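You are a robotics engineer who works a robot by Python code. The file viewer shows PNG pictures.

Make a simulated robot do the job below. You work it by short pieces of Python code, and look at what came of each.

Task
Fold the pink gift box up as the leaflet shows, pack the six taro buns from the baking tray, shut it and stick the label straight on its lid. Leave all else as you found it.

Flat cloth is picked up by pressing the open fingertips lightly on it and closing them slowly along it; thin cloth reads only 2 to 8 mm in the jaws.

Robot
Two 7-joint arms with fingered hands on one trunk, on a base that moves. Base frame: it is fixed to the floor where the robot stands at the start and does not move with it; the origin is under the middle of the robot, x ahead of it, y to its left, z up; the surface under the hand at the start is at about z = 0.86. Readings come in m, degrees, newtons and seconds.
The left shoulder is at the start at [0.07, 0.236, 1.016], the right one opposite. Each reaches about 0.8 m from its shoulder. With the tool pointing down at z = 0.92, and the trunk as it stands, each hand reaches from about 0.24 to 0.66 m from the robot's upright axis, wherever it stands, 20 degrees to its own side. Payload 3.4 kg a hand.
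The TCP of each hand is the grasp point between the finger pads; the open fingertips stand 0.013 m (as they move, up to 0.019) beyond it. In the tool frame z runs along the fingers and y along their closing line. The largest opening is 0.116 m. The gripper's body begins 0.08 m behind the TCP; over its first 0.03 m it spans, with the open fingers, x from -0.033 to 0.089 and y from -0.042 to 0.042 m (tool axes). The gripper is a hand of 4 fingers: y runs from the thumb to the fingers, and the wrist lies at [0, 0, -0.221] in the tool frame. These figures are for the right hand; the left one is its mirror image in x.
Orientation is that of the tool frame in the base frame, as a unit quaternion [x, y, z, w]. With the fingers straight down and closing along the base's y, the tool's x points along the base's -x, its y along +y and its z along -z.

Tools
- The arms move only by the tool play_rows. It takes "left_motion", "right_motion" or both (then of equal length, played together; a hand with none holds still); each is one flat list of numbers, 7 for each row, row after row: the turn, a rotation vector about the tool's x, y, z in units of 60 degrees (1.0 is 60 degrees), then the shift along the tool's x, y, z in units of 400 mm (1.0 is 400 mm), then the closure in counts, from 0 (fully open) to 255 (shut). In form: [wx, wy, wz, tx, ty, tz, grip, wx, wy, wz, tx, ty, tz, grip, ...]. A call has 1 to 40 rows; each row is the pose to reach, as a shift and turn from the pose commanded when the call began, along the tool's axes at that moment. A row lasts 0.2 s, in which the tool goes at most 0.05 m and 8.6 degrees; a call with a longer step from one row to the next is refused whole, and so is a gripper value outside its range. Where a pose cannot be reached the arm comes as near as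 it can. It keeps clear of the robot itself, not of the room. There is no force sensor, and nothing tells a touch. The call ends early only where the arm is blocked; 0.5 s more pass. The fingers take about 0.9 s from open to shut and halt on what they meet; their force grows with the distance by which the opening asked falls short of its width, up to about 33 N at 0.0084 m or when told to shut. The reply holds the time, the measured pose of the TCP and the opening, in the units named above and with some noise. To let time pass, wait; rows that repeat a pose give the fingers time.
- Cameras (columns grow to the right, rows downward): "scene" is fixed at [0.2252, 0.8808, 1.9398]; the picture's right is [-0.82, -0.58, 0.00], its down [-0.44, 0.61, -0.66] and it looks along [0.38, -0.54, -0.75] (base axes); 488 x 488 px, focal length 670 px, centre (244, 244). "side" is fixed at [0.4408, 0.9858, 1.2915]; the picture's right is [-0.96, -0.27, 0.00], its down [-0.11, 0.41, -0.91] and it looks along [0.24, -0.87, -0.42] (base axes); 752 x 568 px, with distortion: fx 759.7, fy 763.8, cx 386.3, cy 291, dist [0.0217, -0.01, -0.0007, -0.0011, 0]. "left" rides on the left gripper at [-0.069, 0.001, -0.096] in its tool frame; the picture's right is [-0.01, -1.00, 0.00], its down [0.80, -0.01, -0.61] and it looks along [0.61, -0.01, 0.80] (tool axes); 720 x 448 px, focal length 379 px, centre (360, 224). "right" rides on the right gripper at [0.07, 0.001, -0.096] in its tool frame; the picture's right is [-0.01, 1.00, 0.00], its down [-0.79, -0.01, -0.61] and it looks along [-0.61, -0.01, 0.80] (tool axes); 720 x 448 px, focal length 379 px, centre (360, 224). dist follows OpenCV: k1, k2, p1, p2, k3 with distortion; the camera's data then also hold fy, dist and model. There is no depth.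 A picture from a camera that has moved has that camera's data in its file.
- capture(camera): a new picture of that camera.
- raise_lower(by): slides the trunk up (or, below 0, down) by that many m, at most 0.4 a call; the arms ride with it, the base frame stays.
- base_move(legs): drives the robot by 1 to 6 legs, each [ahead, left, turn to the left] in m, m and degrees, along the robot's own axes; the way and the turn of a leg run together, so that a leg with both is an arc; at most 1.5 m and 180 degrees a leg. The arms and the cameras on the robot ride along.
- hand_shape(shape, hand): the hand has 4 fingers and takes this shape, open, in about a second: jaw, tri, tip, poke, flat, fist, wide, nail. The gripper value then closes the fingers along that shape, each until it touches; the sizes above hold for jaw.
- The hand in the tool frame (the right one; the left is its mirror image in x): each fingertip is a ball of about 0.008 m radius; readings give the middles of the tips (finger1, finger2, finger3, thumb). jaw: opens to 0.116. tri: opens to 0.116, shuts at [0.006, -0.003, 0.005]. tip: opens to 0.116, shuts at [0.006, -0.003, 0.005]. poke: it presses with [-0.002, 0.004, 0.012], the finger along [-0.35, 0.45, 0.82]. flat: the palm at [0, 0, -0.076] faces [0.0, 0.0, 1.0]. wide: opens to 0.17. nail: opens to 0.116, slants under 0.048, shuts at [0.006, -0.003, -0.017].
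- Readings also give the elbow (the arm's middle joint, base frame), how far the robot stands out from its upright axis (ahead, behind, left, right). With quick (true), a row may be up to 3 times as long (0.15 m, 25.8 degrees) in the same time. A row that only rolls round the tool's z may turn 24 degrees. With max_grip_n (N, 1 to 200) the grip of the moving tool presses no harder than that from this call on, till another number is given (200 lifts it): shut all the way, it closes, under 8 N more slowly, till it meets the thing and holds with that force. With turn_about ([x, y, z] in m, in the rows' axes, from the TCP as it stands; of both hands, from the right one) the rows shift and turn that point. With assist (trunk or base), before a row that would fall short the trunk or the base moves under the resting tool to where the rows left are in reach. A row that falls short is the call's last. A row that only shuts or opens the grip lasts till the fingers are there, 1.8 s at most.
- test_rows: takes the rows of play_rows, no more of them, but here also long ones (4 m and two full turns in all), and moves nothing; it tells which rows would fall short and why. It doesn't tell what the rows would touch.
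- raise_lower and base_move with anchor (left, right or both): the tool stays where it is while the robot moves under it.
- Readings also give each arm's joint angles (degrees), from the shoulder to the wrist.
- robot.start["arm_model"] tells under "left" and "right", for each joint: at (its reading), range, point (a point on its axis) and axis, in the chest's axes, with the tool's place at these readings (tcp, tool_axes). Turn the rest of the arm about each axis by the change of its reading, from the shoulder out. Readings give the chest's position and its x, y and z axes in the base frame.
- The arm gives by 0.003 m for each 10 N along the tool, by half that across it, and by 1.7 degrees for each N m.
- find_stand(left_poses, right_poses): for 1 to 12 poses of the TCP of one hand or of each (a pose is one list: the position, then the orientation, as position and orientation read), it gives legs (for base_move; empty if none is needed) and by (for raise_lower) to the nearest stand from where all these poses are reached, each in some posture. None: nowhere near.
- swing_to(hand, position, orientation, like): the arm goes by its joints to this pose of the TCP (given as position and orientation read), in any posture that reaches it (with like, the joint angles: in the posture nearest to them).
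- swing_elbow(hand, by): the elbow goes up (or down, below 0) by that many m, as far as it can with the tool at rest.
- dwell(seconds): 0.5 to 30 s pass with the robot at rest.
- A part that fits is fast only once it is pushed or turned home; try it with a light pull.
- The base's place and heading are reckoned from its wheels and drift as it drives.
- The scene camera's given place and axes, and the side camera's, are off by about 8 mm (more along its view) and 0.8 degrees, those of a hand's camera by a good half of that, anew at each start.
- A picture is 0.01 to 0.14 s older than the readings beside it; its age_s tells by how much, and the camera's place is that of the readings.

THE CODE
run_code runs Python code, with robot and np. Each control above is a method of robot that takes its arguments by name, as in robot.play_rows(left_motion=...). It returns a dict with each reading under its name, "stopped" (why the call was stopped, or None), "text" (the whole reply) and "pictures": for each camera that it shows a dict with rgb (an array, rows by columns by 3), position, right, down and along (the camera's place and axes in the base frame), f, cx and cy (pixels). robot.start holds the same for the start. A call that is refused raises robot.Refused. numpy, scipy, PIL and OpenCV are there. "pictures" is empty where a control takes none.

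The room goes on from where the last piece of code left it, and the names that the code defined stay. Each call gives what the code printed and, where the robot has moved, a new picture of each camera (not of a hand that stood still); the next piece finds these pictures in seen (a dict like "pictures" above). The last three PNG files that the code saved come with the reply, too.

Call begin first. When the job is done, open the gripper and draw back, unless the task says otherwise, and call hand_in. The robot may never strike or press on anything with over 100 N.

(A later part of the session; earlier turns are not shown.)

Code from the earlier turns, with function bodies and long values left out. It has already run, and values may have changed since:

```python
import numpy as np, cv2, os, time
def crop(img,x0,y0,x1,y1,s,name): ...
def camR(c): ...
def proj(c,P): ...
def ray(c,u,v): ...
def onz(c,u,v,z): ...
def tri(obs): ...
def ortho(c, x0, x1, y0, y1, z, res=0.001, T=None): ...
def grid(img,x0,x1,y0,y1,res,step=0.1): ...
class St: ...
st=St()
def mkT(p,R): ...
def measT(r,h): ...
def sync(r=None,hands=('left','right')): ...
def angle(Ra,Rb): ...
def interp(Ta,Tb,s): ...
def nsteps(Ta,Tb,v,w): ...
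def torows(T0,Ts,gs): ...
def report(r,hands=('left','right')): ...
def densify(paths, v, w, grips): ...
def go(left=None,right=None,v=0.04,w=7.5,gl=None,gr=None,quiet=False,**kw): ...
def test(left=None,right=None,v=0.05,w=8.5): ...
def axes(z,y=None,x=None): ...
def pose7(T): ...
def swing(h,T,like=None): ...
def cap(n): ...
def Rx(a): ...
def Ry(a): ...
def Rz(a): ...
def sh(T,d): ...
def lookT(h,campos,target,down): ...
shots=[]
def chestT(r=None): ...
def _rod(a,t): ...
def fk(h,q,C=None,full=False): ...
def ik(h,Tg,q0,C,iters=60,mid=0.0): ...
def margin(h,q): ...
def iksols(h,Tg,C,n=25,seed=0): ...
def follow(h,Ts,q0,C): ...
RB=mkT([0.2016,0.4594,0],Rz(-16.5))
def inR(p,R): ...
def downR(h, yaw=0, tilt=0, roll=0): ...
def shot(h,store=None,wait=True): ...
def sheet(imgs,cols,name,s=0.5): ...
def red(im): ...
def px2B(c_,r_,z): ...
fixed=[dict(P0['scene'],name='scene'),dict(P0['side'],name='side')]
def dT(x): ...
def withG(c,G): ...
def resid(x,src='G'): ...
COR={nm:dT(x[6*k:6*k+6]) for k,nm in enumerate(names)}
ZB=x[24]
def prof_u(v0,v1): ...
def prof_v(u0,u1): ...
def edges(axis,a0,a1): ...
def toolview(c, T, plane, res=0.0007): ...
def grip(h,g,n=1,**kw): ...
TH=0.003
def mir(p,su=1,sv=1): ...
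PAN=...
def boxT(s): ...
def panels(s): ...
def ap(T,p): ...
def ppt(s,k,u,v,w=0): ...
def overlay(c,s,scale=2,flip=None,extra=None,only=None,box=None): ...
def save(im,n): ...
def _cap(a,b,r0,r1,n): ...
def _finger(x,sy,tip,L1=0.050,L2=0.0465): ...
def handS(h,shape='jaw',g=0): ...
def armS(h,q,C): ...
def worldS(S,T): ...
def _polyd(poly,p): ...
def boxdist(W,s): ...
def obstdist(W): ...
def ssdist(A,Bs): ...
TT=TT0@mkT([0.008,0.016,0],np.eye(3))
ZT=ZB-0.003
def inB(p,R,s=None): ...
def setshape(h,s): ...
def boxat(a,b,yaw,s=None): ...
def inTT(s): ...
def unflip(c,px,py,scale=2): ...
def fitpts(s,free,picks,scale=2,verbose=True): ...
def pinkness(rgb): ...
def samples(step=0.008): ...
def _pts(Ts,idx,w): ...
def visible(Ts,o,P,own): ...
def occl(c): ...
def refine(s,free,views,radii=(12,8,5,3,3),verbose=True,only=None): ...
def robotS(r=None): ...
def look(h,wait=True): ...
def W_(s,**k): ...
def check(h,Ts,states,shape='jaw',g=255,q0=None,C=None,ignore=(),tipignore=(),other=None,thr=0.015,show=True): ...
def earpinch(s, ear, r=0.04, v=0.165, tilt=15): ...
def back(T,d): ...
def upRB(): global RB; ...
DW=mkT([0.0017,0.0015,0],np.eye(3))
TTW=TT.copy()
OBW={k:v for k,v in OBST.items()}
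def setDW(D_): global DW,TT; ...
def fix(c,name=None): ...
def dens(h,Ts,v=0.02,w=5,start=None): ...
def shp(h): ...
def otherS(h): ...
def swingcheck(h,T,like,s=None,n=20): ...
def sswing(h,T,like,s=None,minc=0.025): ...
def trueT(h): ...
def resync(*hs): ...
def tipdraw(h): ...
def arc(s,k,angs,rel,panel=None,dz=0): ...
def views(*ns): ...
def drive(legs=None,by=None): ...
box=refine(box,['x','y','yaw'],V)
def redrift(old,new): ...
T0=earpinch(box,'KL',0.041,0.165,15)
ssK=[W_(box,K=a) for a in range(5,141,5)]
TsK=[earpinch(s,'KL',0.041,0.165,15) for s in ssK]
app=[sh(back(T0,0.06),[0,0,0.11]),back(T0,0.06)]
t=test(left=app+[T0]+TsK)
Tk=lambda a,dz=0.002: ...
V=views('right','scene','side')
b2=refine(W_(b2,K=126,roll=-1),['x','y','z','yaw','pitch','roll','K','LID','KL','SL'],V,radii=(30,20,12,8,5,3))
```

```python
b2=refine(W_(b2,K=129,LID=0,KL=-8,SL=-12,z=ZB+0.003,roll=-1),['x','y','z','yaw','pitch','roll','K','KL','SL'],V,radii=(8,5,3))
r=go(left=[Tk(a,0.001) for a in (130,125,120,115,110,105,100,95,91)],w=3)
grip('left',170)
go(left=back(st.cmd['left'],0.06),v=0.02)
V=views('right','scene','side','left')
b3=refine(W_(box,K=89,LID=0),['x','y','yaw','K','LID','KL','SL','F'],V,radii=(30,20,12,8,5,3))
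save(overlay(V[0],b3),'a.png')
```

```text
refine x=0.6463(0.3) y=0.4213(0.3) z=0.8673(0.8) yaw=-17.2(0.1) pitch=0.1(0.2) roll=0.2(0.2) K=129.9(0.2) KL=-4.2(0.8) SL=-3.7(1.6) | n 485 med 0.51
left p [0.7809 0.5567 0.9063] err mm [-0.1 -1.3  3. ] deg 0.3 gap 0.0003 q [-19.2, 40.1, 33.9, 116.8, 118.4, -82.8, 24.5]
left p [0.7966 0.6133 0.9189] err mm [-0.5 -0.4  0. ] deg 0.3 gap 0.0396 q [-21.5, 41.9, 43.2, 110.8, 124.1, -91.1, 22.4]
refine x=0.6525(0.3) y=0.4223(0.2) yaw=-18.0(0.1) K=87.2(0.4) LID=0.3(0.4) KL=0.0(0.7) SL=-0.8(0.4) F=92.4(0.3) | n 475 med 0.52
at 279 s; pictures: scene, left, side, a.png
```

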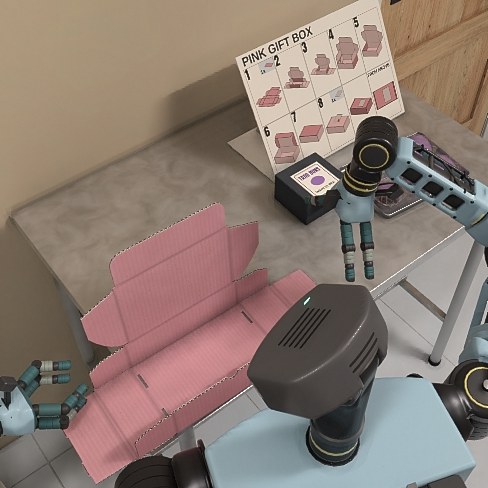

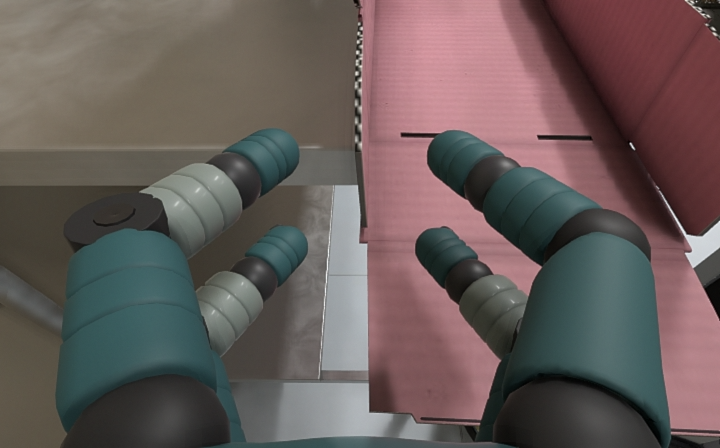

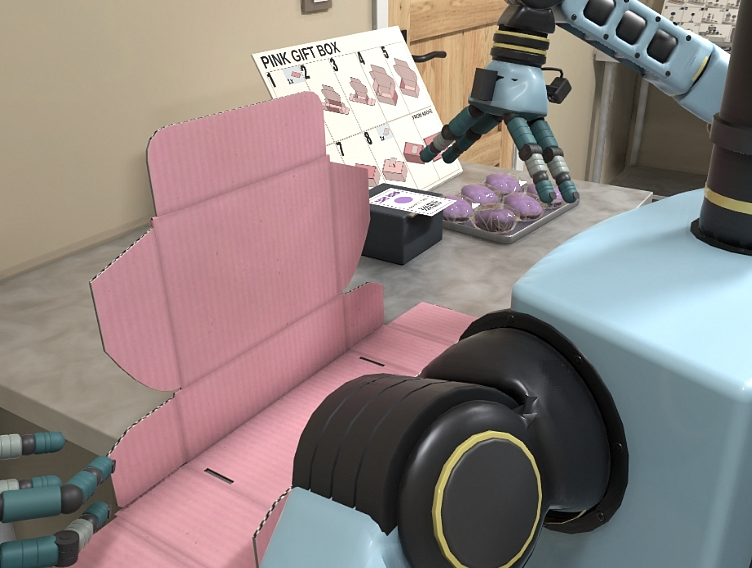

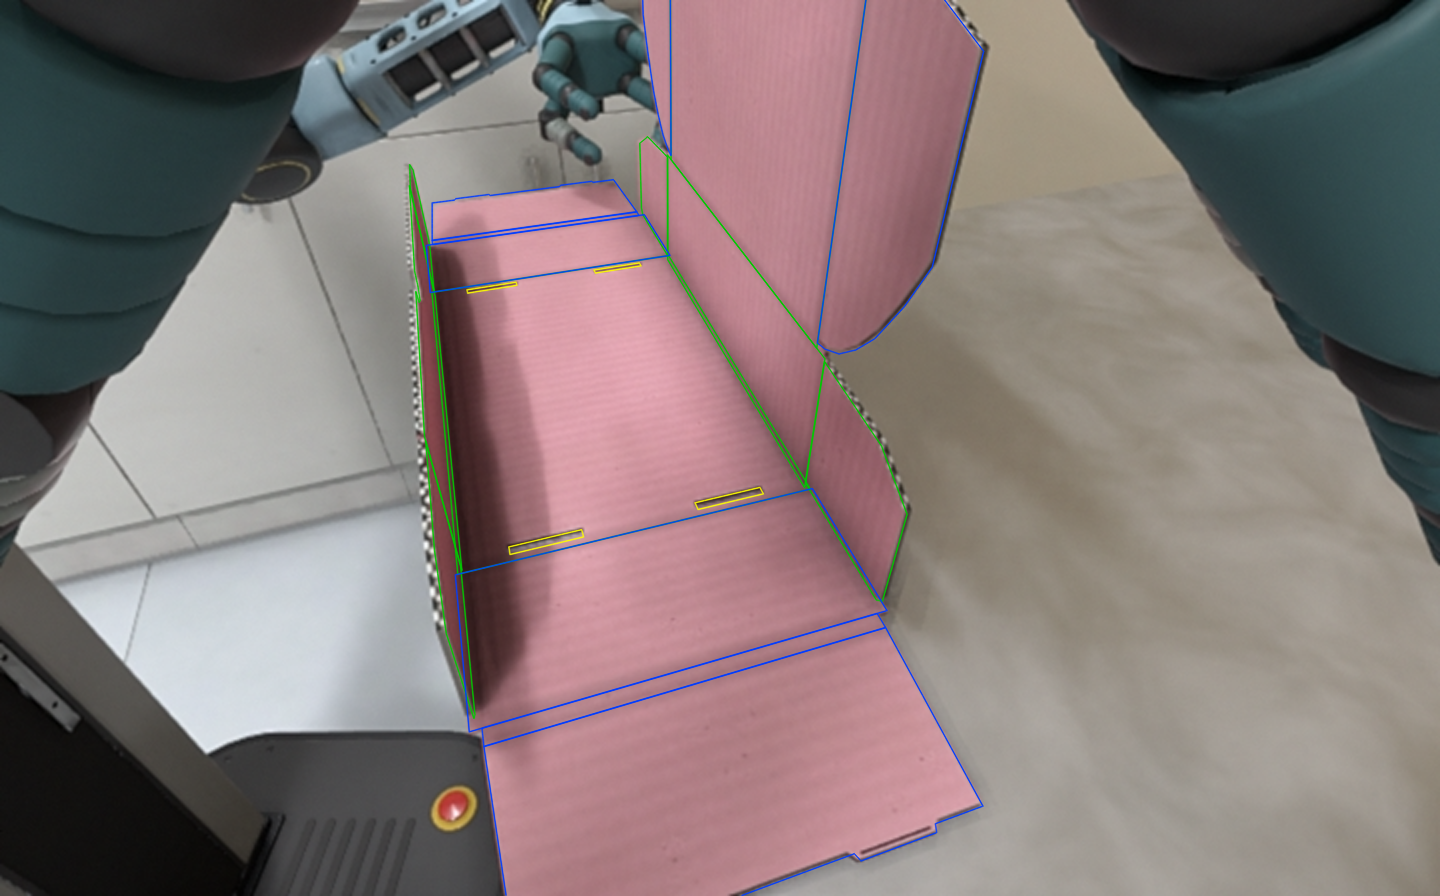

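```python
box=W_(b3,KL=0,LID=0)
lib7=r'''
def pdist(W,T,k):
    l=(W[:,:3]-T[:3,3])@T[:3,:3]; return np.hypot(_polyd(PAN[k][3],l[:,:2]),np.maximum(np.abs(l[:,2]+TH/2)-TH/2,0))-W[:,3]
def pushpose(h,s,k,uv,R,tip=(0,0,0.004),shape='jaw',g=255,side=-1,gap=0.0):
    # put the tool point `tip` over (u,v) of panel k, on its outer (side=-1) or inner (+1) face, just touching
    P=panels(s)[k]; n=P[:3,2]*side; S=handS(h,shape,g); p=ap(P,[uv[0],uv[1],-TH/2])-R@np.array(tip,float); d=0.12
    for i in range(60):
        e=pdist(worldS(S,mkT(p+n*d,R)),P,k).min()-gap
        if abs(e)<1e-4: break
        d-=e*(0.9 if e>0 else 1)
    return mkT(p+n*d,R)
def dirB(az,el,s=None):
    # az from +u towards +v, el below the horizontal
    a,e=np.radians(az),np.radians(el); return boxT(s or box)[:3,:3]@np.array([np.cos(a)*np.cos(e),np.sin(a)*np.cos(e),-np.sin(e)])
def oriB(h,az,el,roll=0,s=None):
    # fingers point along (az,el); roll 0: camera on the upper/far side; roll +90: camera on the left of the heading
    z=dirB(az,el,s); up=dirB(az,el-90,s); lf=np.cross(up,z); r=np.radians(roll); cs=up*np.cos(r)+lf*np.sin(r)
    return axes(z,x=cs if h=='right' else -cs)
def handW(h,T,shape,g,q=None):
    W=worldS(handS(h,shape,g),T)
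    if q is None: q,_=ik(h,T,st.last[h+'_joint angles'],chestT())
    return np.vstack([W,armS(h,q,chestT())])
'''
open('lib7.py','w').write(lib7); exec(lib7)
Thold=inB([-0.005,-0.03,0.013],downR('right',0))
appR=[inB([-0.03,-0.2,0.15],downR('right',30,0)),sh(Thold,[0,0,0.11]),sh(Thold,[0,0,0.004])]
Q,E,_=check('right',dens('right',appR),box,'jaw',0,other=otherS('right'),thr=0.03); OH=handW('right',Thold,'jaw',0,Q[-1])
print(test(right=appR)[:200])
angs=list(range(0,131,10))
ssE=[W_(box,KL=a) for a in angs]
for roll in (90,-90):
  for el in (25,35):
    Ts=[pushpose('left',s,'KL',(0.0793+0.042,0.172),oriB('left',-95+35*a/130,el,roll),tip=(0.019*np.sign(roll)*(1-min(a,90)/90),0,0.004)) for s,a in zip(ssE,angs)]
    print(roll,el); check('left',Ts,ssE,other=OH,ignore=['KL'],thr=0.02)
```

```text
IKerr 0.0000 margin 11 q0 [ 106.   50.  -76.  103.  112. -104. -116.] q1 [103.   7. -95.  98. 103. -85. -19.] elbowmin 91
  near: base 4.0@23 f1.13, table 7.0@23 f1.13, SR 21.5@23 f4.13, leg 29.5@23 f1.13
every row is in reach
right fingertips at the last pose, as now bent (base frame): [[0.65, 0.49, 0.891], [0.686, 0.478, 0.89], [0.628, 0.298, 0.891], [0.593, 0.309, 0.891]]
90 25
 IKerr 0.0452 margin 1 q0 [-17.  67.  22. 106. 131. -76. 107.] q1 [-18.  13.  32. 143.  79. -84. 143.] elbowmin 106
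  near: IL 15.3@2 f2.6, SL 16.3@13 f2.6, PL 16.8@7 f2.6, base 17.0@13 f2.6, FL 18.7@13 plate
90 35
 IKerr 0.0474 margin 1 q0 [-21.  75.  25. 109. 128. -74. 112.] q1 [ -9.  26.  27. 143.  76. -91. 159.] elbowmin 109
  near: DL 18.4@6 f4.6
-90 25
 IKerr 0.0451 margin 1 q0 [ -2.  47.  24. 106. 113. -93. -63.] q1 [-20.  16.  32. 143.  81. -81. -37.] elbowmin 106
  near: FL 4.9@13 cam, F 15.1@13 cam, IL 15.3@2 f4.6, SL 16.3@13 f4.6, PL 16.8@7 f4.6, base 17.0@13 f4.6
-90 35
 IKerr 0.0473 margin 1 q0 [ -1.  54.  20. 109. 110. -92. -58.] q1 [-13.  33.  27. 143.  79. -84. -20.] elbowmin 109
  near: DL 18.4@6 f2.6
at 279 s; pictures: scene, side
```

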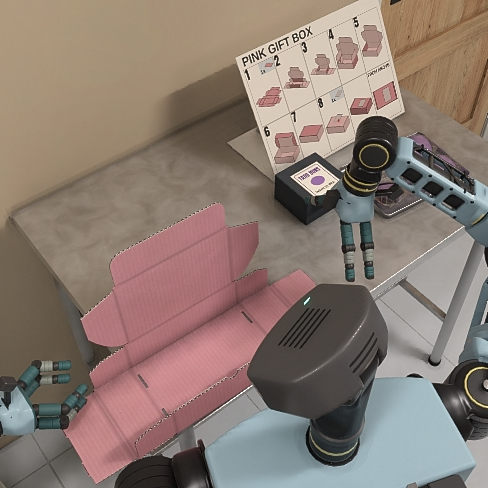

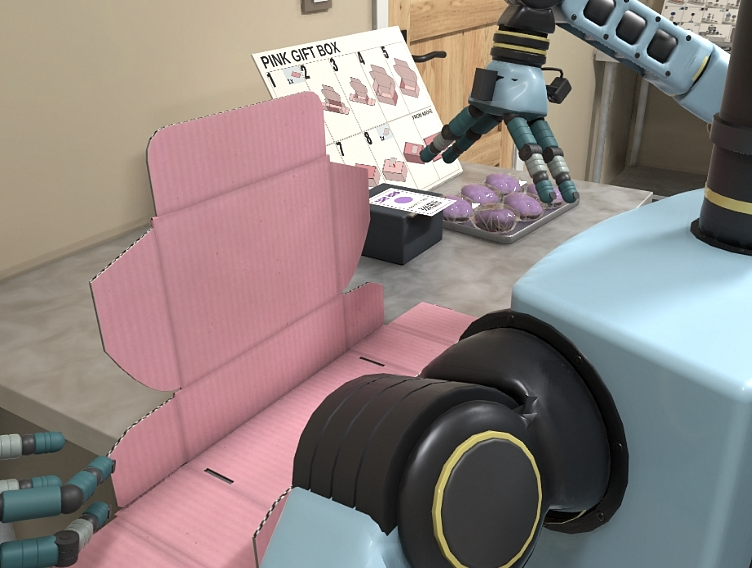

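```python
def earpath(h,s,ear,az0,az1,el0,el1,roll,amax=130,step=10,zc=0.042,r0=0.052,r1=0.047):
    su=-1 if ear[0]=='F' else 1; sv=1 if ear[1]=='L' else -1
    angs=list(np.arange(0,amax,step))+[amax]; ss=[W_(s,**{ear:a}) for a in angs]; Ts=[]
    for t,a in zip(ss,angs):
        f=a/130; R=oriB(h,az0+(az1-az0)*f,el0+(el1-el0)*f,roll,s); n=-panels(t)[ear][:3,2]
        k=np.clip(-(R[:,0]@n)*3,-1,1)
        Ts.append(pushpose(h,t,ear,(su*(0.0793+zc),sv*(0.12+r0+(r1-r0)*f)),R,tip=(0.019*k,0,0.004)))
    return Ts,ss
for args in ((-97,-95,30,35,90),(-100,-105,30,35,90),(-100,-105,30,35,-90)):
    Ts,ss=earpath('left',box,'KL',*args); print(args); check('left',Ts,ss,other=OH,ignore=['KL'],thr=0.02)
bx=W_(box,KL=88)
for args in ((-85,-90,35,35,-90),(-85,-90,60,60,-90),(-85,-90,60,60,90),(-90,-110,60,50,90),(-90,-110,75,60,90)):
    Ts,ss=earpath('left',bx,'FL',*args); print(args); check('left',Ts,ss,other=OH,ignore=['FL'],thr=0.02)
```

```text
(-97, -95, 30, 35, 90)
 IKerr 0.0000 margin 9 q0 [-16.  73.  20. 106. 131. -76. 107.] q1 [-23.  58.  29. 135. 111. -74. 132.] elbowmin 106
  near: DL 2.7@7 f4.6, K 16.8@7 f4.13
(-100, -105, 30, 35, 90)
 IKerr 0.0000 margin 15 q0 [-12.  76.  14. 104. 135. -76. 103.] q1 [-16.  66.  21. 128. 120. -76. 122.] elbowmin 104
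  near: DL 0.7@6 f4.6, K 17.5@6 f4.13
(-100, -105, 30, 35, -90)
 IKerr 0.0000 margin 15 q0 [  3.  52.  17. 104. 114. -95. -64.] q1 [-12.  61.  19. 128. 116. -80. -56.] elbowmin 104
  near: DL 0.7@6 f2.6, K 17.5@6 f2.13
(-85, -90, 35, 35, -90)
 IKerr 0.0556 margin 1 q0 [ -40.   20.   60.  143.  117. -104.  -57.] q1 [-25.  44.  33. 143. 103. -81. -41.] elbowmin 143
  near: KL -8.6@12 f3.11, F 16.8@7 f1.13
(-85, -90, 60, 60, -90)
 IKerr 0.0826 margin 1 q0 [ -25.   53.   50.  143.  113. -107.  -28.] q1 [ -4.  80.  15. 143. 104. -77. -20.] elbowmin 143
  near: KL -8.3@12 f3.12, F 13.4@8 f1.8
(-85, -90, 60, 60, 90)
 IKerr 0.0828 margin 1 q0 [ -37.   58.   58.  143.  116. -100.  148.] q1 [-12.  83.  22. 143. 106. -74. 159.] elbowmin 143
  near: KL -8.3@12 f1.12, DL -5.8@11 cam, F 13.4@8 f3.8
(-90, -110, 60, 50, 90)
 IKerr 0.0757 margin 1 q0 [ -37.   58.   58.  143.  117. -100.  144.] q1 [-16.  83.  20. 136. 119. -71. 129.] elbowmin 136
  near: DL -21.0@13 cam, KL -9.6@13 f1.8, LID 4.0@13 cam, F 13.6@9 f3.8
(-90, -110, 75, 60, 90)
 IKerr 0.0774 margin 1 q0 [-28.  85.  48. 143. 119. -96. 162.] q1 [-13.  99.  18. 137. 121. -66. 133.] elbowmin 137
  near: DL -17.9@13 cam, KL -8.6@12 f1.11, LID -7.6@13 cam, F 11.2@9 f3.7
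at 279 s; pictures: none, as the robot has not moved
```

```python
TsE,ssE=earpath('left',box,'KL',-98,-100,20,24,-90,amax=128,zc=0.040)
Q,E,_=check('left',TsE,ssE,other=OH,ignore=['KL'],thr=0.02)
uB=boxT(box)[:3,0]; vB=boxT(box)[:3,1]; zB=np.array([0,0,1.])
pre=sh(TsE[0],0.012*uB); appL=[sh(back(st.cmd['left'],0.02),0.03*zB),sh(back(pre,0.07),0.02*zB),back(pre,0.05),pre]
check('left',dens('left',appL),box,g=255,thr=0.025)
t=test(left=appL+TsE); print(t[:250])
setshape('right','jaw')
go(right=appR); resync('right')
def press(h,T,depth=0.002):
    go(**{h:sh(T,[0,0,0.004])},quiet=True); resync(h); go(**{h:sh(T,[0,0,-depth])},v=0.004)
press('right',Thold)
grip('left',255)
if t.startswith('every'):
    go(left=appL,v=0.025); resync('left')
    V=views('left','scene','side'); b2=refine(box,['x','y','yaw','K','KL'],V); save(overlay(V[0],b2),'a.png')
```

```text
IKerr 0.0000 margin 16 q0 [  0.  45.  22. 101. 116. -96. -67.] q1 [-18.  47.  25. 128. 115. -81. -58.] elbowmin 101
  near: DL 10.2@7 f2.6, IL 10.4@2 f4.6, PL 11.8@5 f4.6, SL 12.4@7 f3.6, K 17.3@7 f2.13, base 19.1@13 f3.8
 IKerr 0.0000 margin 17 q0 [-20.  43.  44. 109. 125. -92.  24.] q1 [ -1.  53.  16.  98. 123. -89. -71.] elbowmin 90
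  near: KL 12.0@26 f1.10
every row is in reach
left fingertips at the last pose, as now bent (base frame): [[0.68, 0.512, 0.929], [0.714, 0.494, 0.929], [0.724, 0.513, 0.88], [0.69, 0.53, 0.88]]
right p [0.6383 0.3951 0.8773] err mm [-0.2 -0.2 -1.5] deg 0.4 gap 0.1158 q [103.4, 7.9, -95.3, 99.0, 102.3, -84.5, -18.5]
resync right [ 0.9 -1.7  0.3] 0.40
resync right [ 0.5  0.7 -0.5] 0.38
right p [0.6375 0.3951 0.874 ] err mm [-1.  -0.2  1.2] deg 0.3 gap 0.1158 q [103.0, 7.8, -95.5, 99.0, 101.9, -84.2, -18.4]
left p [0.8245 0.5476 0.9032] err mm [ 1.6 -1.5  2.1] deg 0.2 gap 0.0002 q [2.0, 47.5, 18.7, 99.2, 117.5, -93.4, -67.8]
resync left [ 0. -1.  1.] 0.17
refine x=0.6527(0.2) y=0.4225(0.3) yaw=-18.2(0.1) K=87.4(0.1) KL=1.2(0.1) | n 294 med 0.40
at 292 s; pictures: scene, right, left, side, a.png
```

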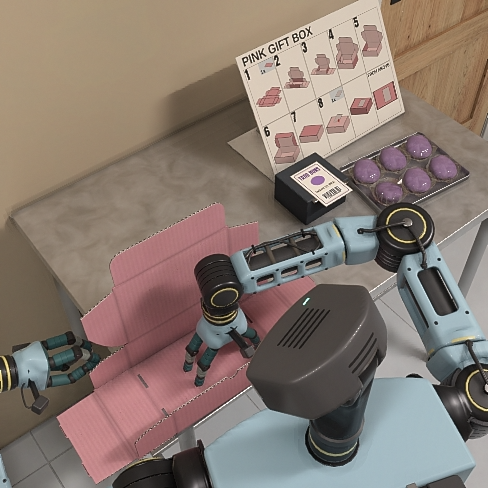

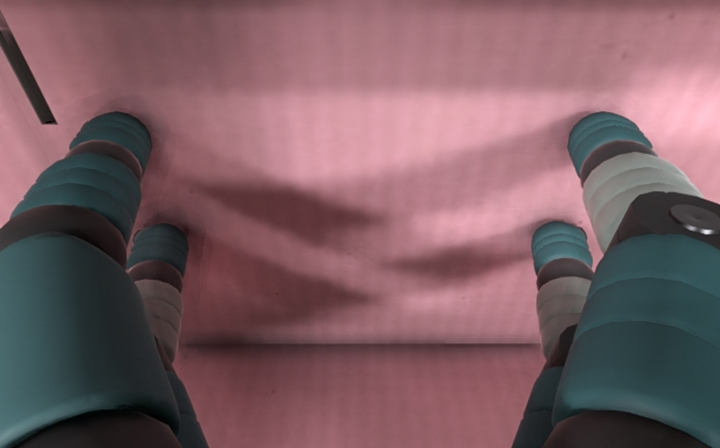

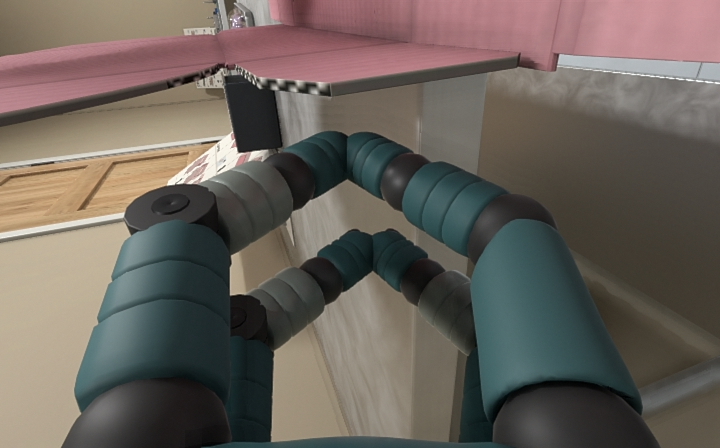

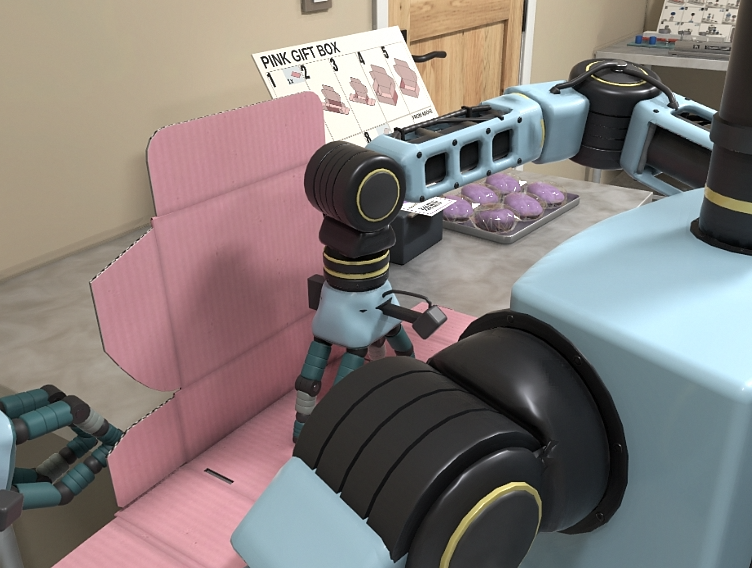

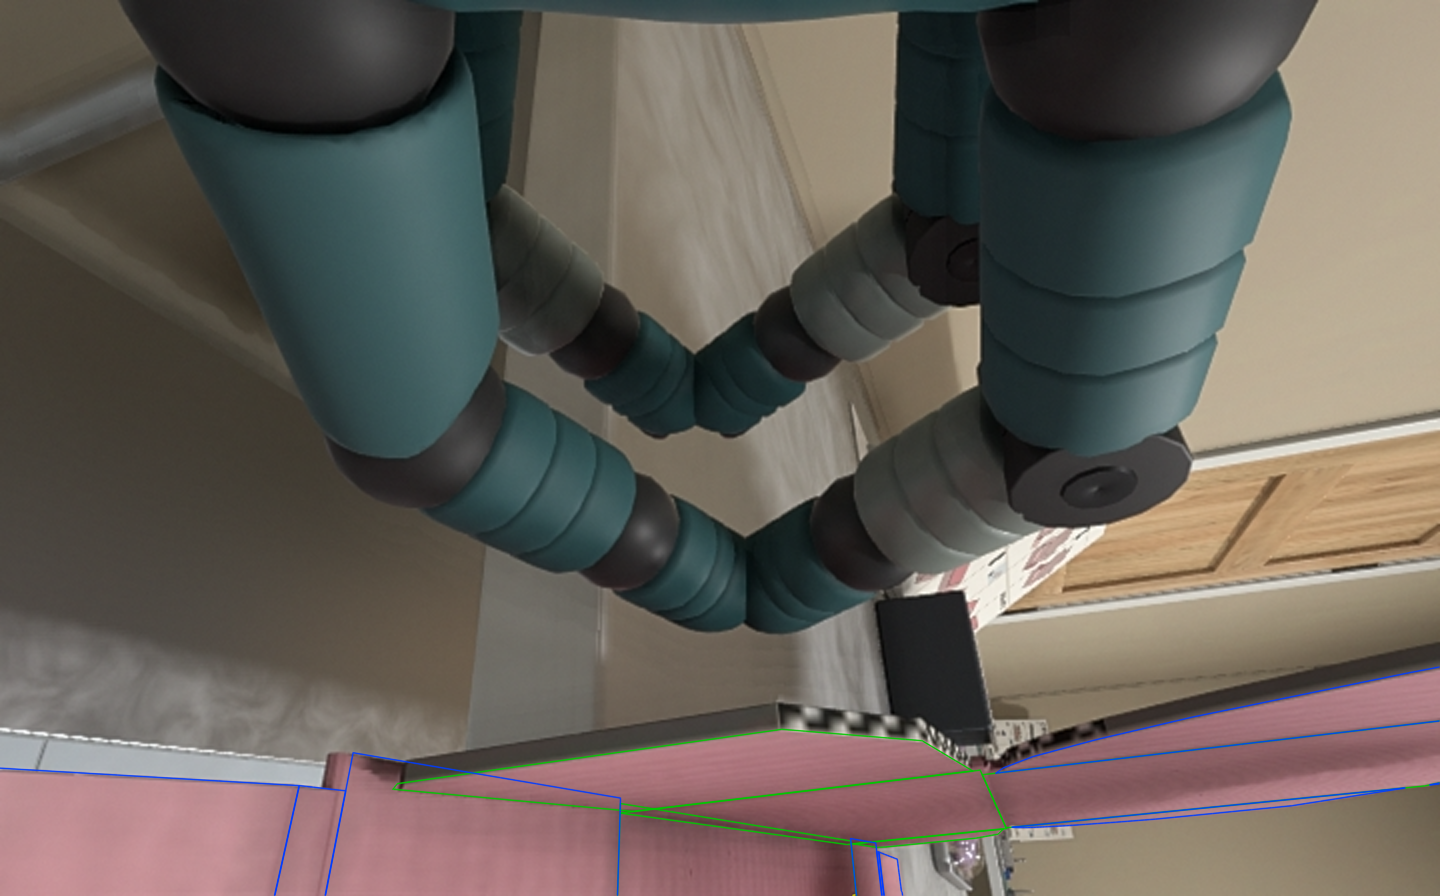

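```python
r=go(left=TsE,v=0.012,w=4)
V=views('left','scene','side'); b2=refine(W_(box,KL=126),['x','y','yaw','K','KL'],V,radii=(25,15,8,5,3)); save(overlay(V[0],b2,1),'b.png')
Tb=sh(TsE[8],0.03*vB)
r=go(left=TsE[::-1][1:6]+[Tb,sh(back(Tb,0.04),0.04*zB)],v=0.02,w=5)
V=views('left','scene','side'); b3=refine(W_(box,KL=86),['x','y','yaw','K','KL'],V,radii=(30,20,12,8,5,3)); save(overlay(V[0],b3),'a.png')
```

```text
left p [0.7052 0.5159 0.9054] err mm [ 1.4 -1.7  1.4] deg 0.5 gap 0.0002 q [-15.1, 41.6, 25.0, 128.9, 111.4, -85.4, -56.0]
refine x=0.6519(0.3) y=0.4230(0.3) yaw=-18.2(0.1) K=88.4(0.1) KL=126.7(1.0) | n 234 med 0.37
left p [0.7558 0.6083 0.9606] err mm [-1.9 -0.9  1.3] deg 0.2 gap 0.0002 q [-14.1, 47.3, 42.5, 116.2, 125.9, -100.2, -57.2]
refine x=0.6520(0.2) y=0.4227(0.2) yaw=-18.2(0.1) K=86.9(0.1) KL=88.9(0.3) | n 383 med 0.39
at 301 s; pictures: scene, left, side, b.png, a.png
```

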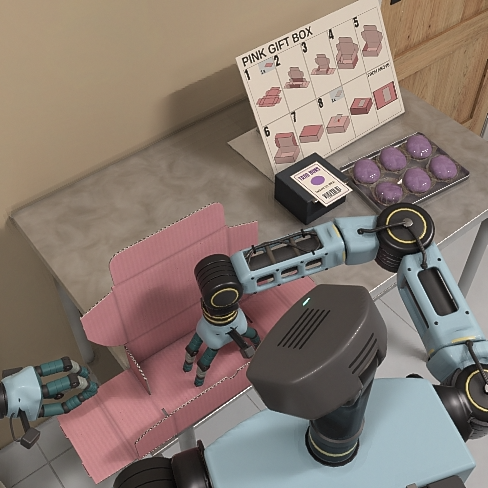

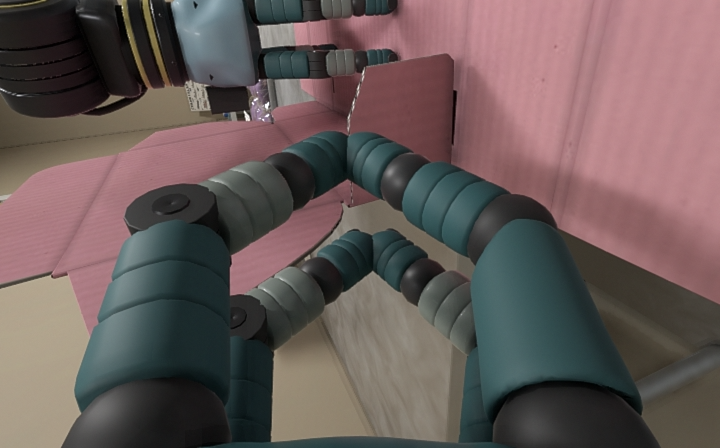

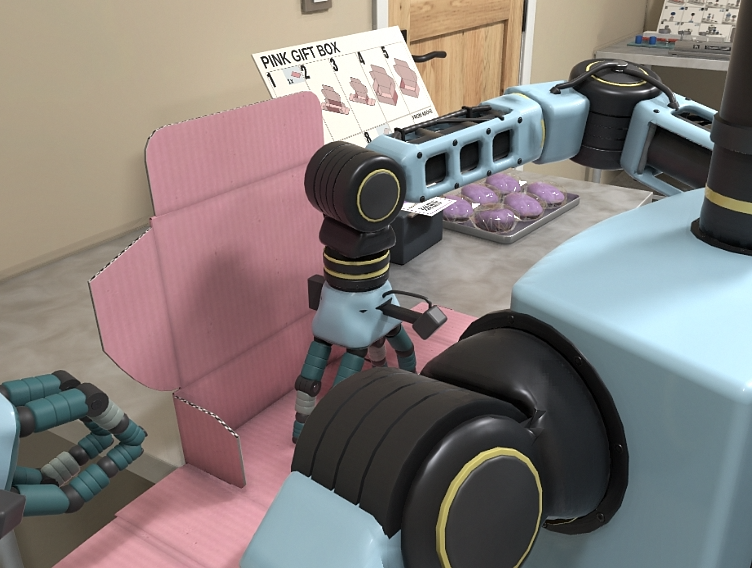

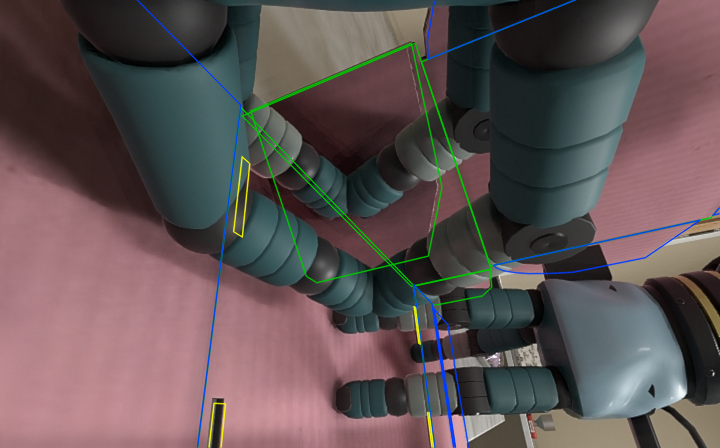

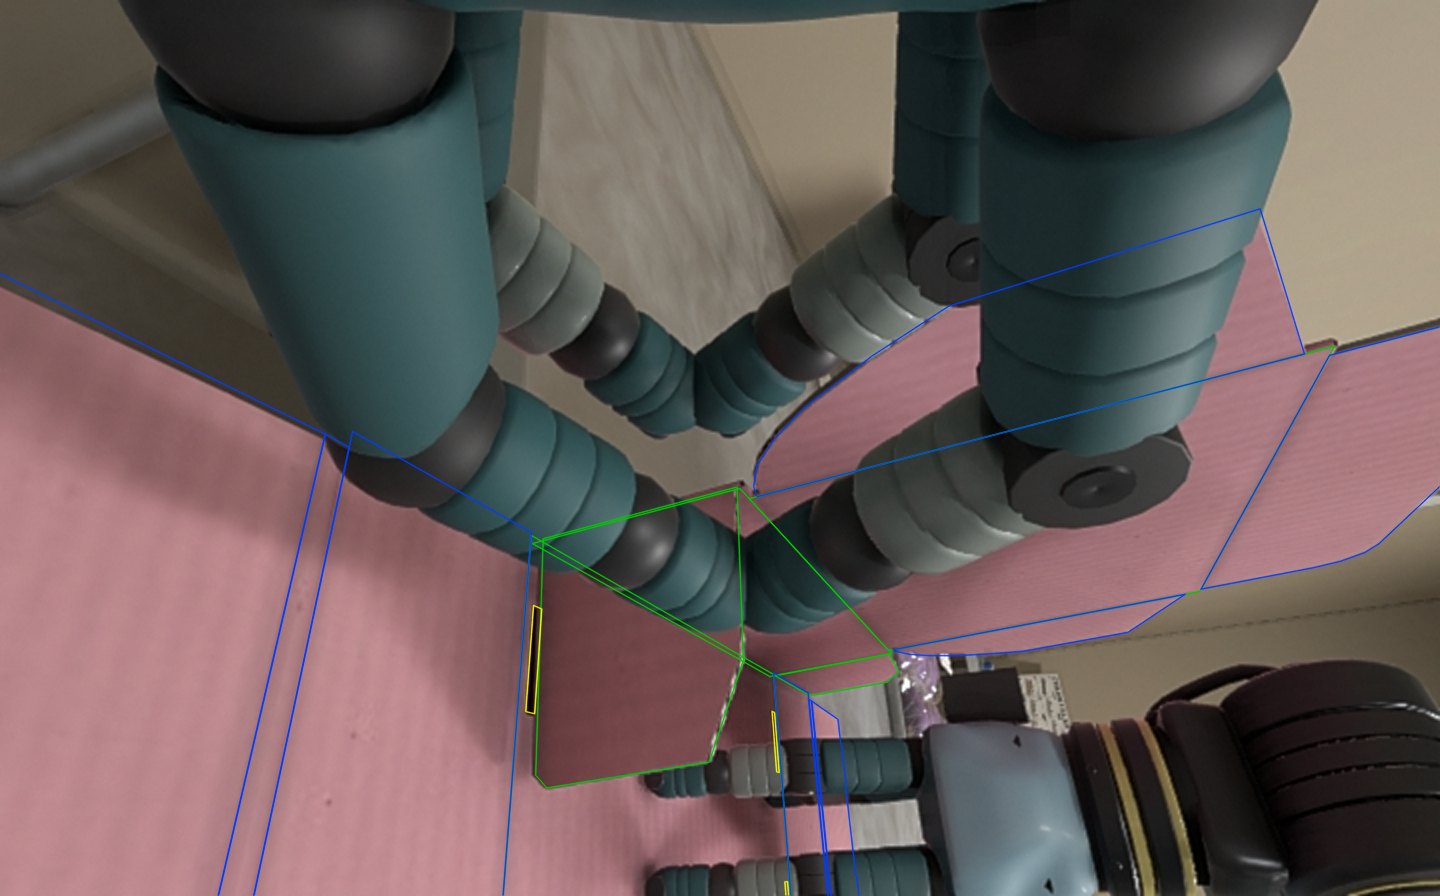

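```python
box=W_(b3); print(inTT(box))
ThL=inB([-0.005,0.03,0.013],downR('left',0-0)); ThR=inB([-0.005,-0.03,0.013],downR('right',0))
def handWC(h,T,shape,g,q0,C):
    q,e=ik(h,T,q0,C,mid=0.2); return np.vstack([worldS(handS(h,shape,g),T),armS(h,q,C)]),q
qd=[100,20,-95,95,102,-85,-20]
for a,b,z in ((-0.37,-0.125,1.13),):
    C=TT@mkT([a,b,z],np.eye(3))
    OR,_=handWC('right',ThR,'jaw',0,qd,C); OL,_=handWC('left',ThL,'jaw',0,qd,C)
    for args in ((-25,-105,70,70,180),(-25,-105,60,65,180),(-25,-105,60,65,0)):
        Ts,ss=earpath('left',box,'FL',*args,amax=128,zc=0.05,r1=0.044); print('FL',args); check('left',Ts,ss,q0=[60,50,-60,110,100,-90,-40],C=C,other=OR,ignore=['FL'],thr=0.025)
    bx=W_(box,FL=88)
    for args in ((98,100,20,24,90),(95,97,20,24,90)):
        Ts,ss=earpath('right',bx,'KR',*args,amax=128,zc=0.040); print('KR',args); check('right',Ts,ss,q0=[0,45,22,101,116,-96,-67],C=C,other=OL,ignore=['KR'],thr=0.025)
    bx=W_(bx,KR=88)
    for args in ((25,105,60,65,180),):
        Ts,ss=earpath('right',bx,'FR',*args,amax=128,zc=0.05,r1=0.044); print('FR',args); check('right',Ts,ss,q0=[60,50,-60,110,100,-90,-40],C=C,other=OL,ignore=['FR'],thr=0.025)
```

```text
[ 0.0653 -0.1208]
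FL (-25, -105, 70, 70, 180)
 IKerr 0.0297 margin 1 q0 [ 67.  74. -69. 143.  76. -81. -49.] q1 [  74.   54.  -75.  113.   97.  -82. -138.] elbowmin 113
  near: F 4.2@13 f2.6, KL 8.3@11 f3.8
FL (-25, -105, 60, 65, 180)
 IKerr 0.0526 margin 1 q0 [ 64.  80. -71. 143.  72. -68. -54.] q1 [  68.   56.  -69.  113.   99.  -81. -142.] elbowmin 113
  near: F 3.9@13 f2.6, KL 7.6@11 f3.8, SL 22.0@7 f1.13, PL 22.4@4 f4.13, IL 23.8@4 f4.13, base 24.8@13 f4.13
FL (-25, -105, 60, 65, 0)
 IKerr 0.0527 margin 1 q0 [ 57.  80. -64. 143.  72. -69. 126.] q1 [ 69.  56. -71. 113. 100. -80.  38.] elbowmin 113
  near: F 3.9@13 f4.6, KL 7.6@11 f1.8, SL 22.0@7 f3.13, PL 22.4@4 f2.13, IL 23.8@4 f2.13, base 24.8@13 f2.13
KR (98, 100, 20, 24, 90)
 IKerr 0.0000 margin 18 q0 [ 45.  30. -24.  56. 108. -97. -88.] q1 [ 29.  40. -28.  93. 111. -81. -73.] elbowmin 56
  near: disp -25.4@0 wrist, IR 9.3@3 f4.6, table 10.2@0 f3.6, DR 10.2@7 f2.6, PR 11.0@5 f4.6, SR 11.7@7 f3.6, K 17.3@7 f2.13, base 19.3@13 f3.8
KR (95, 97, 20, 24, 90)
 IKerr 0.0000 margin 21 q0 [ 42.  31. -22.  61. 108. -94. -85.] q1 [ 26.  40. -25.  96. 109. -79. -70.] elbowmin 61
  near: disp -25.4@0 wrist, IR 8.8@2 f4.6, DR 10.0@7 f2.6, table 10.1@0 f3.6, PR 11.0@5 f4.6, SR 11.7@7 f3.6, K 16.9@7 f2.13, base 19.5@13 f3.8
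FR (25, 105, 60, 65, 180)
 IKerr 0.0645 margin 1 q0 [ 77.  71. -83. 143.  69. -74. -40.] q1 [  71.   56.  -73.  116.   98.  -77. -135.] elbowmin 116
  near: F 3.9@13 f2.6, KR 7.6@13 f4.7, SR 21.3@6 f1.13, PR 21.5@4 f4.13, IR 22.8@4 f4.13, table 24.3@6 f4.13, base 24.8@13 f4.13
at 301 s; pictures: none, as the robot has not moved
```

```python
sA=[s for s in shots if s[0]=='right']
cA=dict(sA[0][1],name='right'); cB=dict(sA[5][1],name='right')
def fix0(c,name):
    G=mkT(c['position'],camR(c)); d=withG(c,G@COR[name]); d['name']=name; return d
cA=fix0(cA,'right'); cB=fix0(cB,'right'); cD=fix(fixed[1]); print(cA['position'],cB['position'])
# label corners in the two early right pictures (first stand, no drift)
for nm,a_,b_ in (('front-left',(353,238),(441,192)),('front-right',(260,219),(303,186)),('back-left',(322,323),(402,275)),('back-right',(246,308),(307,272))):
    p,e_=tri([(cA,*a_),(cB,*b_)]); print('label',nm,np.round(p,4),np.round(e_,4))
Ti=np.linalg.inv(TT)
cS=fix(fixed[0])
for nm,a_,b_ in (('top front-left',(407,215),(308,200)),('top back-left',(340,202),(275,177))):
    p,e_=tri([(cD,*a_),(cS,*b_)]); print('disp',nm,np.round(ap(Ti,p),4),np.round(e_,4))
for nm,a_,b_ in (('fl',(431,217),(327,207)),('fr',(457,200),(352,191)),('bl',(364,201),(291,176)),('br',(388,188),(316,162))):
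    p,e_=tri([(cD,*a_),(cS,*b_)]); print('label',nm,np.round(ap(Ti,p),4),np.round(e_,4))
OBW['disp']=(TTW,np.array([0.212,-0.612,ZT]),np.array([0.345,-0.488,0.942])); OBW['label']=(TTW,np.array([0.185,-0.592,0.935]),np.array([0.32,-0.508,0.948])); setDW(DW)
for a,b,z in ((-0.37,-0.125,1.22),(-0.37,-0.125,1.30)):
    C=TT@mkT([a,b,z],np.eye(3)); print('==',z)
    OR,_=handWC('right',ThR,'jaw',0,qd,C); OL,_=handWC('left',ThL,'jaw',0,qd,C)
    for args in ((-35,-105,65,65,180),):
        Ts,ss=earpath('left',box,'FL',*args,amax=128,zc=0.05,r1=0.046); print('FL',args); check('left',Ts,ss,q0=[60,50,-60,110,100,-90,-40],C=C,other=OR,ignore=['FL'],thr=0.025)
    bx=W_(box,FL=88)
    for args in ((78,98,26,24,90),):
        Ts,ss=earpath('right',bx,'KR',*args,amax=128,zc=0.040); print('KR',args); check('right',Ts,ss,q0=[0,45,22,101,116,-96,-67],C=C,other=OL,ignore=['KR'],thr=0.025)
```

```text
[0.44022059 0.01478087 1.1808862 ] [ 0.46829663 -0.0036305   1.05551535]
label front-left [0.639  0.008  0.9369] [0.0012 0.0012]
label front-right [ 0.6185 -0.0639  0.9377] [0.0005 0.0005]
label back-left [ 0.7498 -0.0243  0.9358] [0.0009 0.0009]
label back-right [ 0.7237 -0.0951  0.9383] [0.0005 0.0005]
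disp top front-left [ 0.2119 -0.4891  0.9368] [0.0033 0.0033]
disp top back-left [ 0.3109 -0.4768  0.9396] [0.0016 0.0016]
label fl [ 0.1804 -0.5092  0.932 ] [0.0011 0.0011]
label fr [ 0.1767 -0.5776  0.938 ] [0.0001 0.0001]
label bl [ 0.2929 -0.5087  0.9357] [0.0002 0.0002]
label br [ 0.295  -0.5809  0.9346] [0.0016 0.0016]
== 1.22
FL (-35, -105, 65, 65, 180)
 IKerr 0.0130 margin 1 q0 [ 42.  82. -71. 143.  52. -56. -60.] q1 [  56.   53.  -70.  108.   90.  -74. -147.] elbowmin 108
  near: F 4.5@13 f2.6, KL 6.4@11 f3.8, SL 22.7@12 f4.13, PL 24.2@5 f4.13, base 24.3@13 f4.13, IL 25.0@4 f4.13
KR (78, 98, 26, 24, 90)
 IKerr 0.0000 margin 36 q0 [ 24.  30. -14.  73.  96. -76. -81.] q1 [ 21.  34. -26.  84. 104. -79. -84.] elbowmin 73
  near: DR 9.1@7 f2.6, IR 12.4@1 f4.6, SR 13.4@13 f3.6, PR 13.9@6 f4.6, table 14.8@0 f3.6, K 17.1@8 f2.13, base 19.5@13 f3.8
== 1.3
FL (-35, -105, 65, 65, 180)
 IKerr 0.0000 margin 9 q0 [ 30.  76. -75. 135.  33. -50. -54.] q1 [  50.   49.  -75.   99.   85.  -66. -153.] elbowmin 99
  near: F 4.5@13 f2.6, KL 6.4@11 f3.8, SL 22.7@12 f4.13, PL 24.2@5 f4.13, base 24.3@13 f4.13, IL 25.0@4 f4.13
KR (78, 98, 26, 24, 90)
 IKerr 0.0000 margin 35 q0 [ 26.  24. -13.  54.  93. -76. -96.] q1 [ 21.  27. -27.  68. 100. -80. -97.] elbowmin 54
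  near: DR 9.1@7 f2.6, IR 12.4@1 f4.6, SR 13.4@13 f3.6, PR 13.9@6 f4.6, table 14.8@0 f3.6, K 17.1@8 f2.13, base 19.5@13 f3.8
at 301 s; pictures: none, as the robot has not moved
```

```python
go(right=[sh(st.cmd['right'],0.02*zB),sh(st.cmd['right'],0.10*zB-0.02*uB)],quiet=True)
drive(by=0.22)
def driveTT(a,b,hd,by=None):
    G=np.linalg.inv(RB)@TT@mkT([a,b,0],Rz(hd)); ang=np.degrees(np.arctan2(G[1,0],G[0,0]))
    legs=[[float(G[0,3]),float(G[1,3]),0]]+([[0,0,float(ang)]] if abs(ang)>0.7 else []); print('legs',np.round(legs,3)); drive(legs,by)
driveTT(-0.385,-0.125,-1)
setshape('right','wide'); setshape('left','wide')
TobsR=inB([-0.12,-0.13,0.19],downR('right',25,0)); TobsL=inB([-0.10,0.17,0.19],downR('left',-35,0))
for h,T in (('right',TobsR),('left',TobsL)):
    check(h,dens(h,[T]),box,'wide',0,other=otherS(h),thr=0.06); print(test(**{h:T})[:200])
```

```text
chest in TT [-0.304 -0.078  1.279]
legs [[-0.056 -0.065  0.   ]
 [ 0.     0.    19.161]]
None [0.2195, 0.5443, -18.1]
chest in TT [-0.379 -0.121  1.28 ]
 IKerr 0.0000 margin 11 q0 [112.  12. -89. 102. 112. -91. -19.] q1 [ 98.  46. -99. 133.  92. -84. -28.] elbowmin 102
  near: 
every row is in reach
right fingertips at the last pose, as now bent (base frame): [[0.465, 0.427, 1.064], [0.503, 0.431, 1.064], [0.525, 0.245, 1.065], [0.488, 0.239, 1.066]]
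 IKerr 0.0000 margin 10 q0 [-18.  53.  41. 117. 126. -97. -62.] q1 [-42. 132.  39. 134. 106. -62. -57.] elbowmin 117
  near: other 0.0@15 
every row is in reach
left fingertips at the last pose, as now bent (base frame): [[0.528, 0.577, 1.063], [0.554, 0.549, 1.06], [0.694, 0.654, 1.063], [0.672, 0.685, 1.065]]
at 312 s; pictures: scene, right, left, side
```

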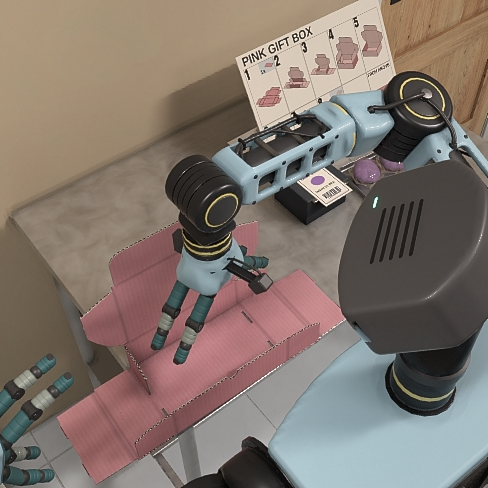

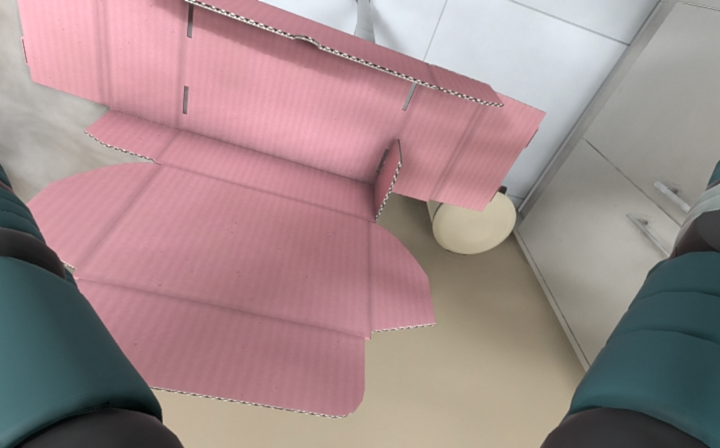

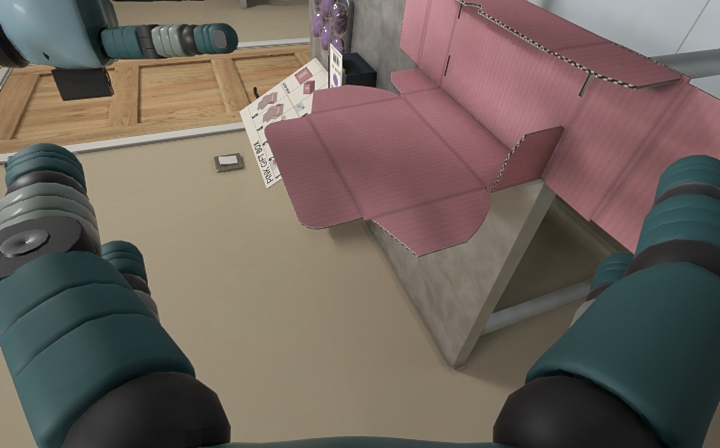

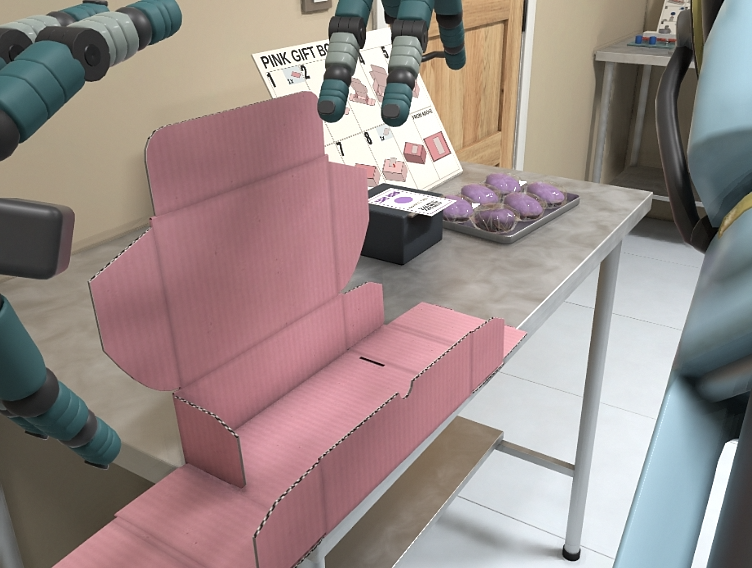

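```python
def reloc(names=('right','left')):
    global box
    V=views(*names); old=dict(box); box=refine(box,['x','y','yaw'],V,radii=(15,10,6,4,3)); redrift(old,box); upB(); return V
def upB():
    global uB,vB
    uB=boxT(box)[:3,0]; vB=boxT(box)[:3,1]
V=reloc(); V+=[look('scene',False),look('side',False)]
box=refine(box,['x','y','yaw','F','K','KL'],V)
ThR=inB([-0.005,-0.03,0.013],downR('right',0))
setshape('right','jaw'); setshape('left','jaw'); grip('left',255)
appR=[sh(ThR,0.16*zB-0.02*uB),sh(ThR,0.05*zB),sh(ThR,0.004*zB)]
check('right',dens('right',appR),box,'jaw',0,other=otherS('right'),thr=0.03)
go(right=appR,quiet=True); press('right',ThR)
TsE,ssE=earpath('left',box,'FL',-35,-105,65,65,180,amax=127,zc=0.05,r1=0.046)
pre=sh(TsE[0],-0.012*uB); up=sh(pre,0.09*zB+0.04*vB)
q,_=ik('left',up,[40,76,-75,130,45,-55,-54],chestT())
check('left',dens('left',[pre]+TsE,start=up),box,q0=q,other=otherS('left'),ignore=['FL','KL'],thr=0.02)
sswing('left',up,q)
print(test(left=[pre]+TsE)[:250])
```

```text
refine x=0.6523(0.2) y=0.4205(0.2) yaw=-17.8(0.1) | n 463 med 1.33
refine x=0.6527(0.1) y=0.4201(0.2) yaw=-17.7(0.0) F=92.8(0.2) K=87.1(0.1) KL=88.6(0.4) | n 914 med 0.75
 IKerr 0.0000 margin 24 q0 [112.  10. -89.  99. 111. -91. -18.] q1 [ 68.  16. -95.  84.  70. -77. -19.] elbowmin 84
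  near: base 4.0@18 f1.13, table 7.0@18 f1.13, SR 21.5@18 f4.13, leg 29.5@18 f1.13
resync right [-2.5 -0.7 -0.9] 0.20
right p [0.6381 0.3934 0.8742] err mm [-0.7  0.4  1.4] deg 0.3 gap 0.1158 q [82.2, 12.9, -113.5, 83.8, 84.9, -64.2, -16.7]
 IKerr 0.0226 margin 1 q0 [ 54.  92. -82. 143.  61. -50. -67.] q1 [  51.   51.  -73.  102.   86.  -67. -150.] elbowmin 102
  near: F 4.4@30 f2.6
swing left [ 65.  94. -88. 143.  69. -52. -73.] e 0.0269 FL 70@1.00, F 101@0.89, IL 114@1.00, PL 119@1.00
Traceback (most recent call last):
  File "code52", line 19, in <module>
    sswing('left',up,q)
    ~~~~~~^^^^^^^^^^^^^
  File "code28", line 15, in sswing
    if c<minc: raise Exception('swing too close')
               ^^^^^^^^^^^^^^^^^^^^^^^^^^^^^^^^^^
Exception: swing too close
at 324 s; pictures: scene, right, left, side
```

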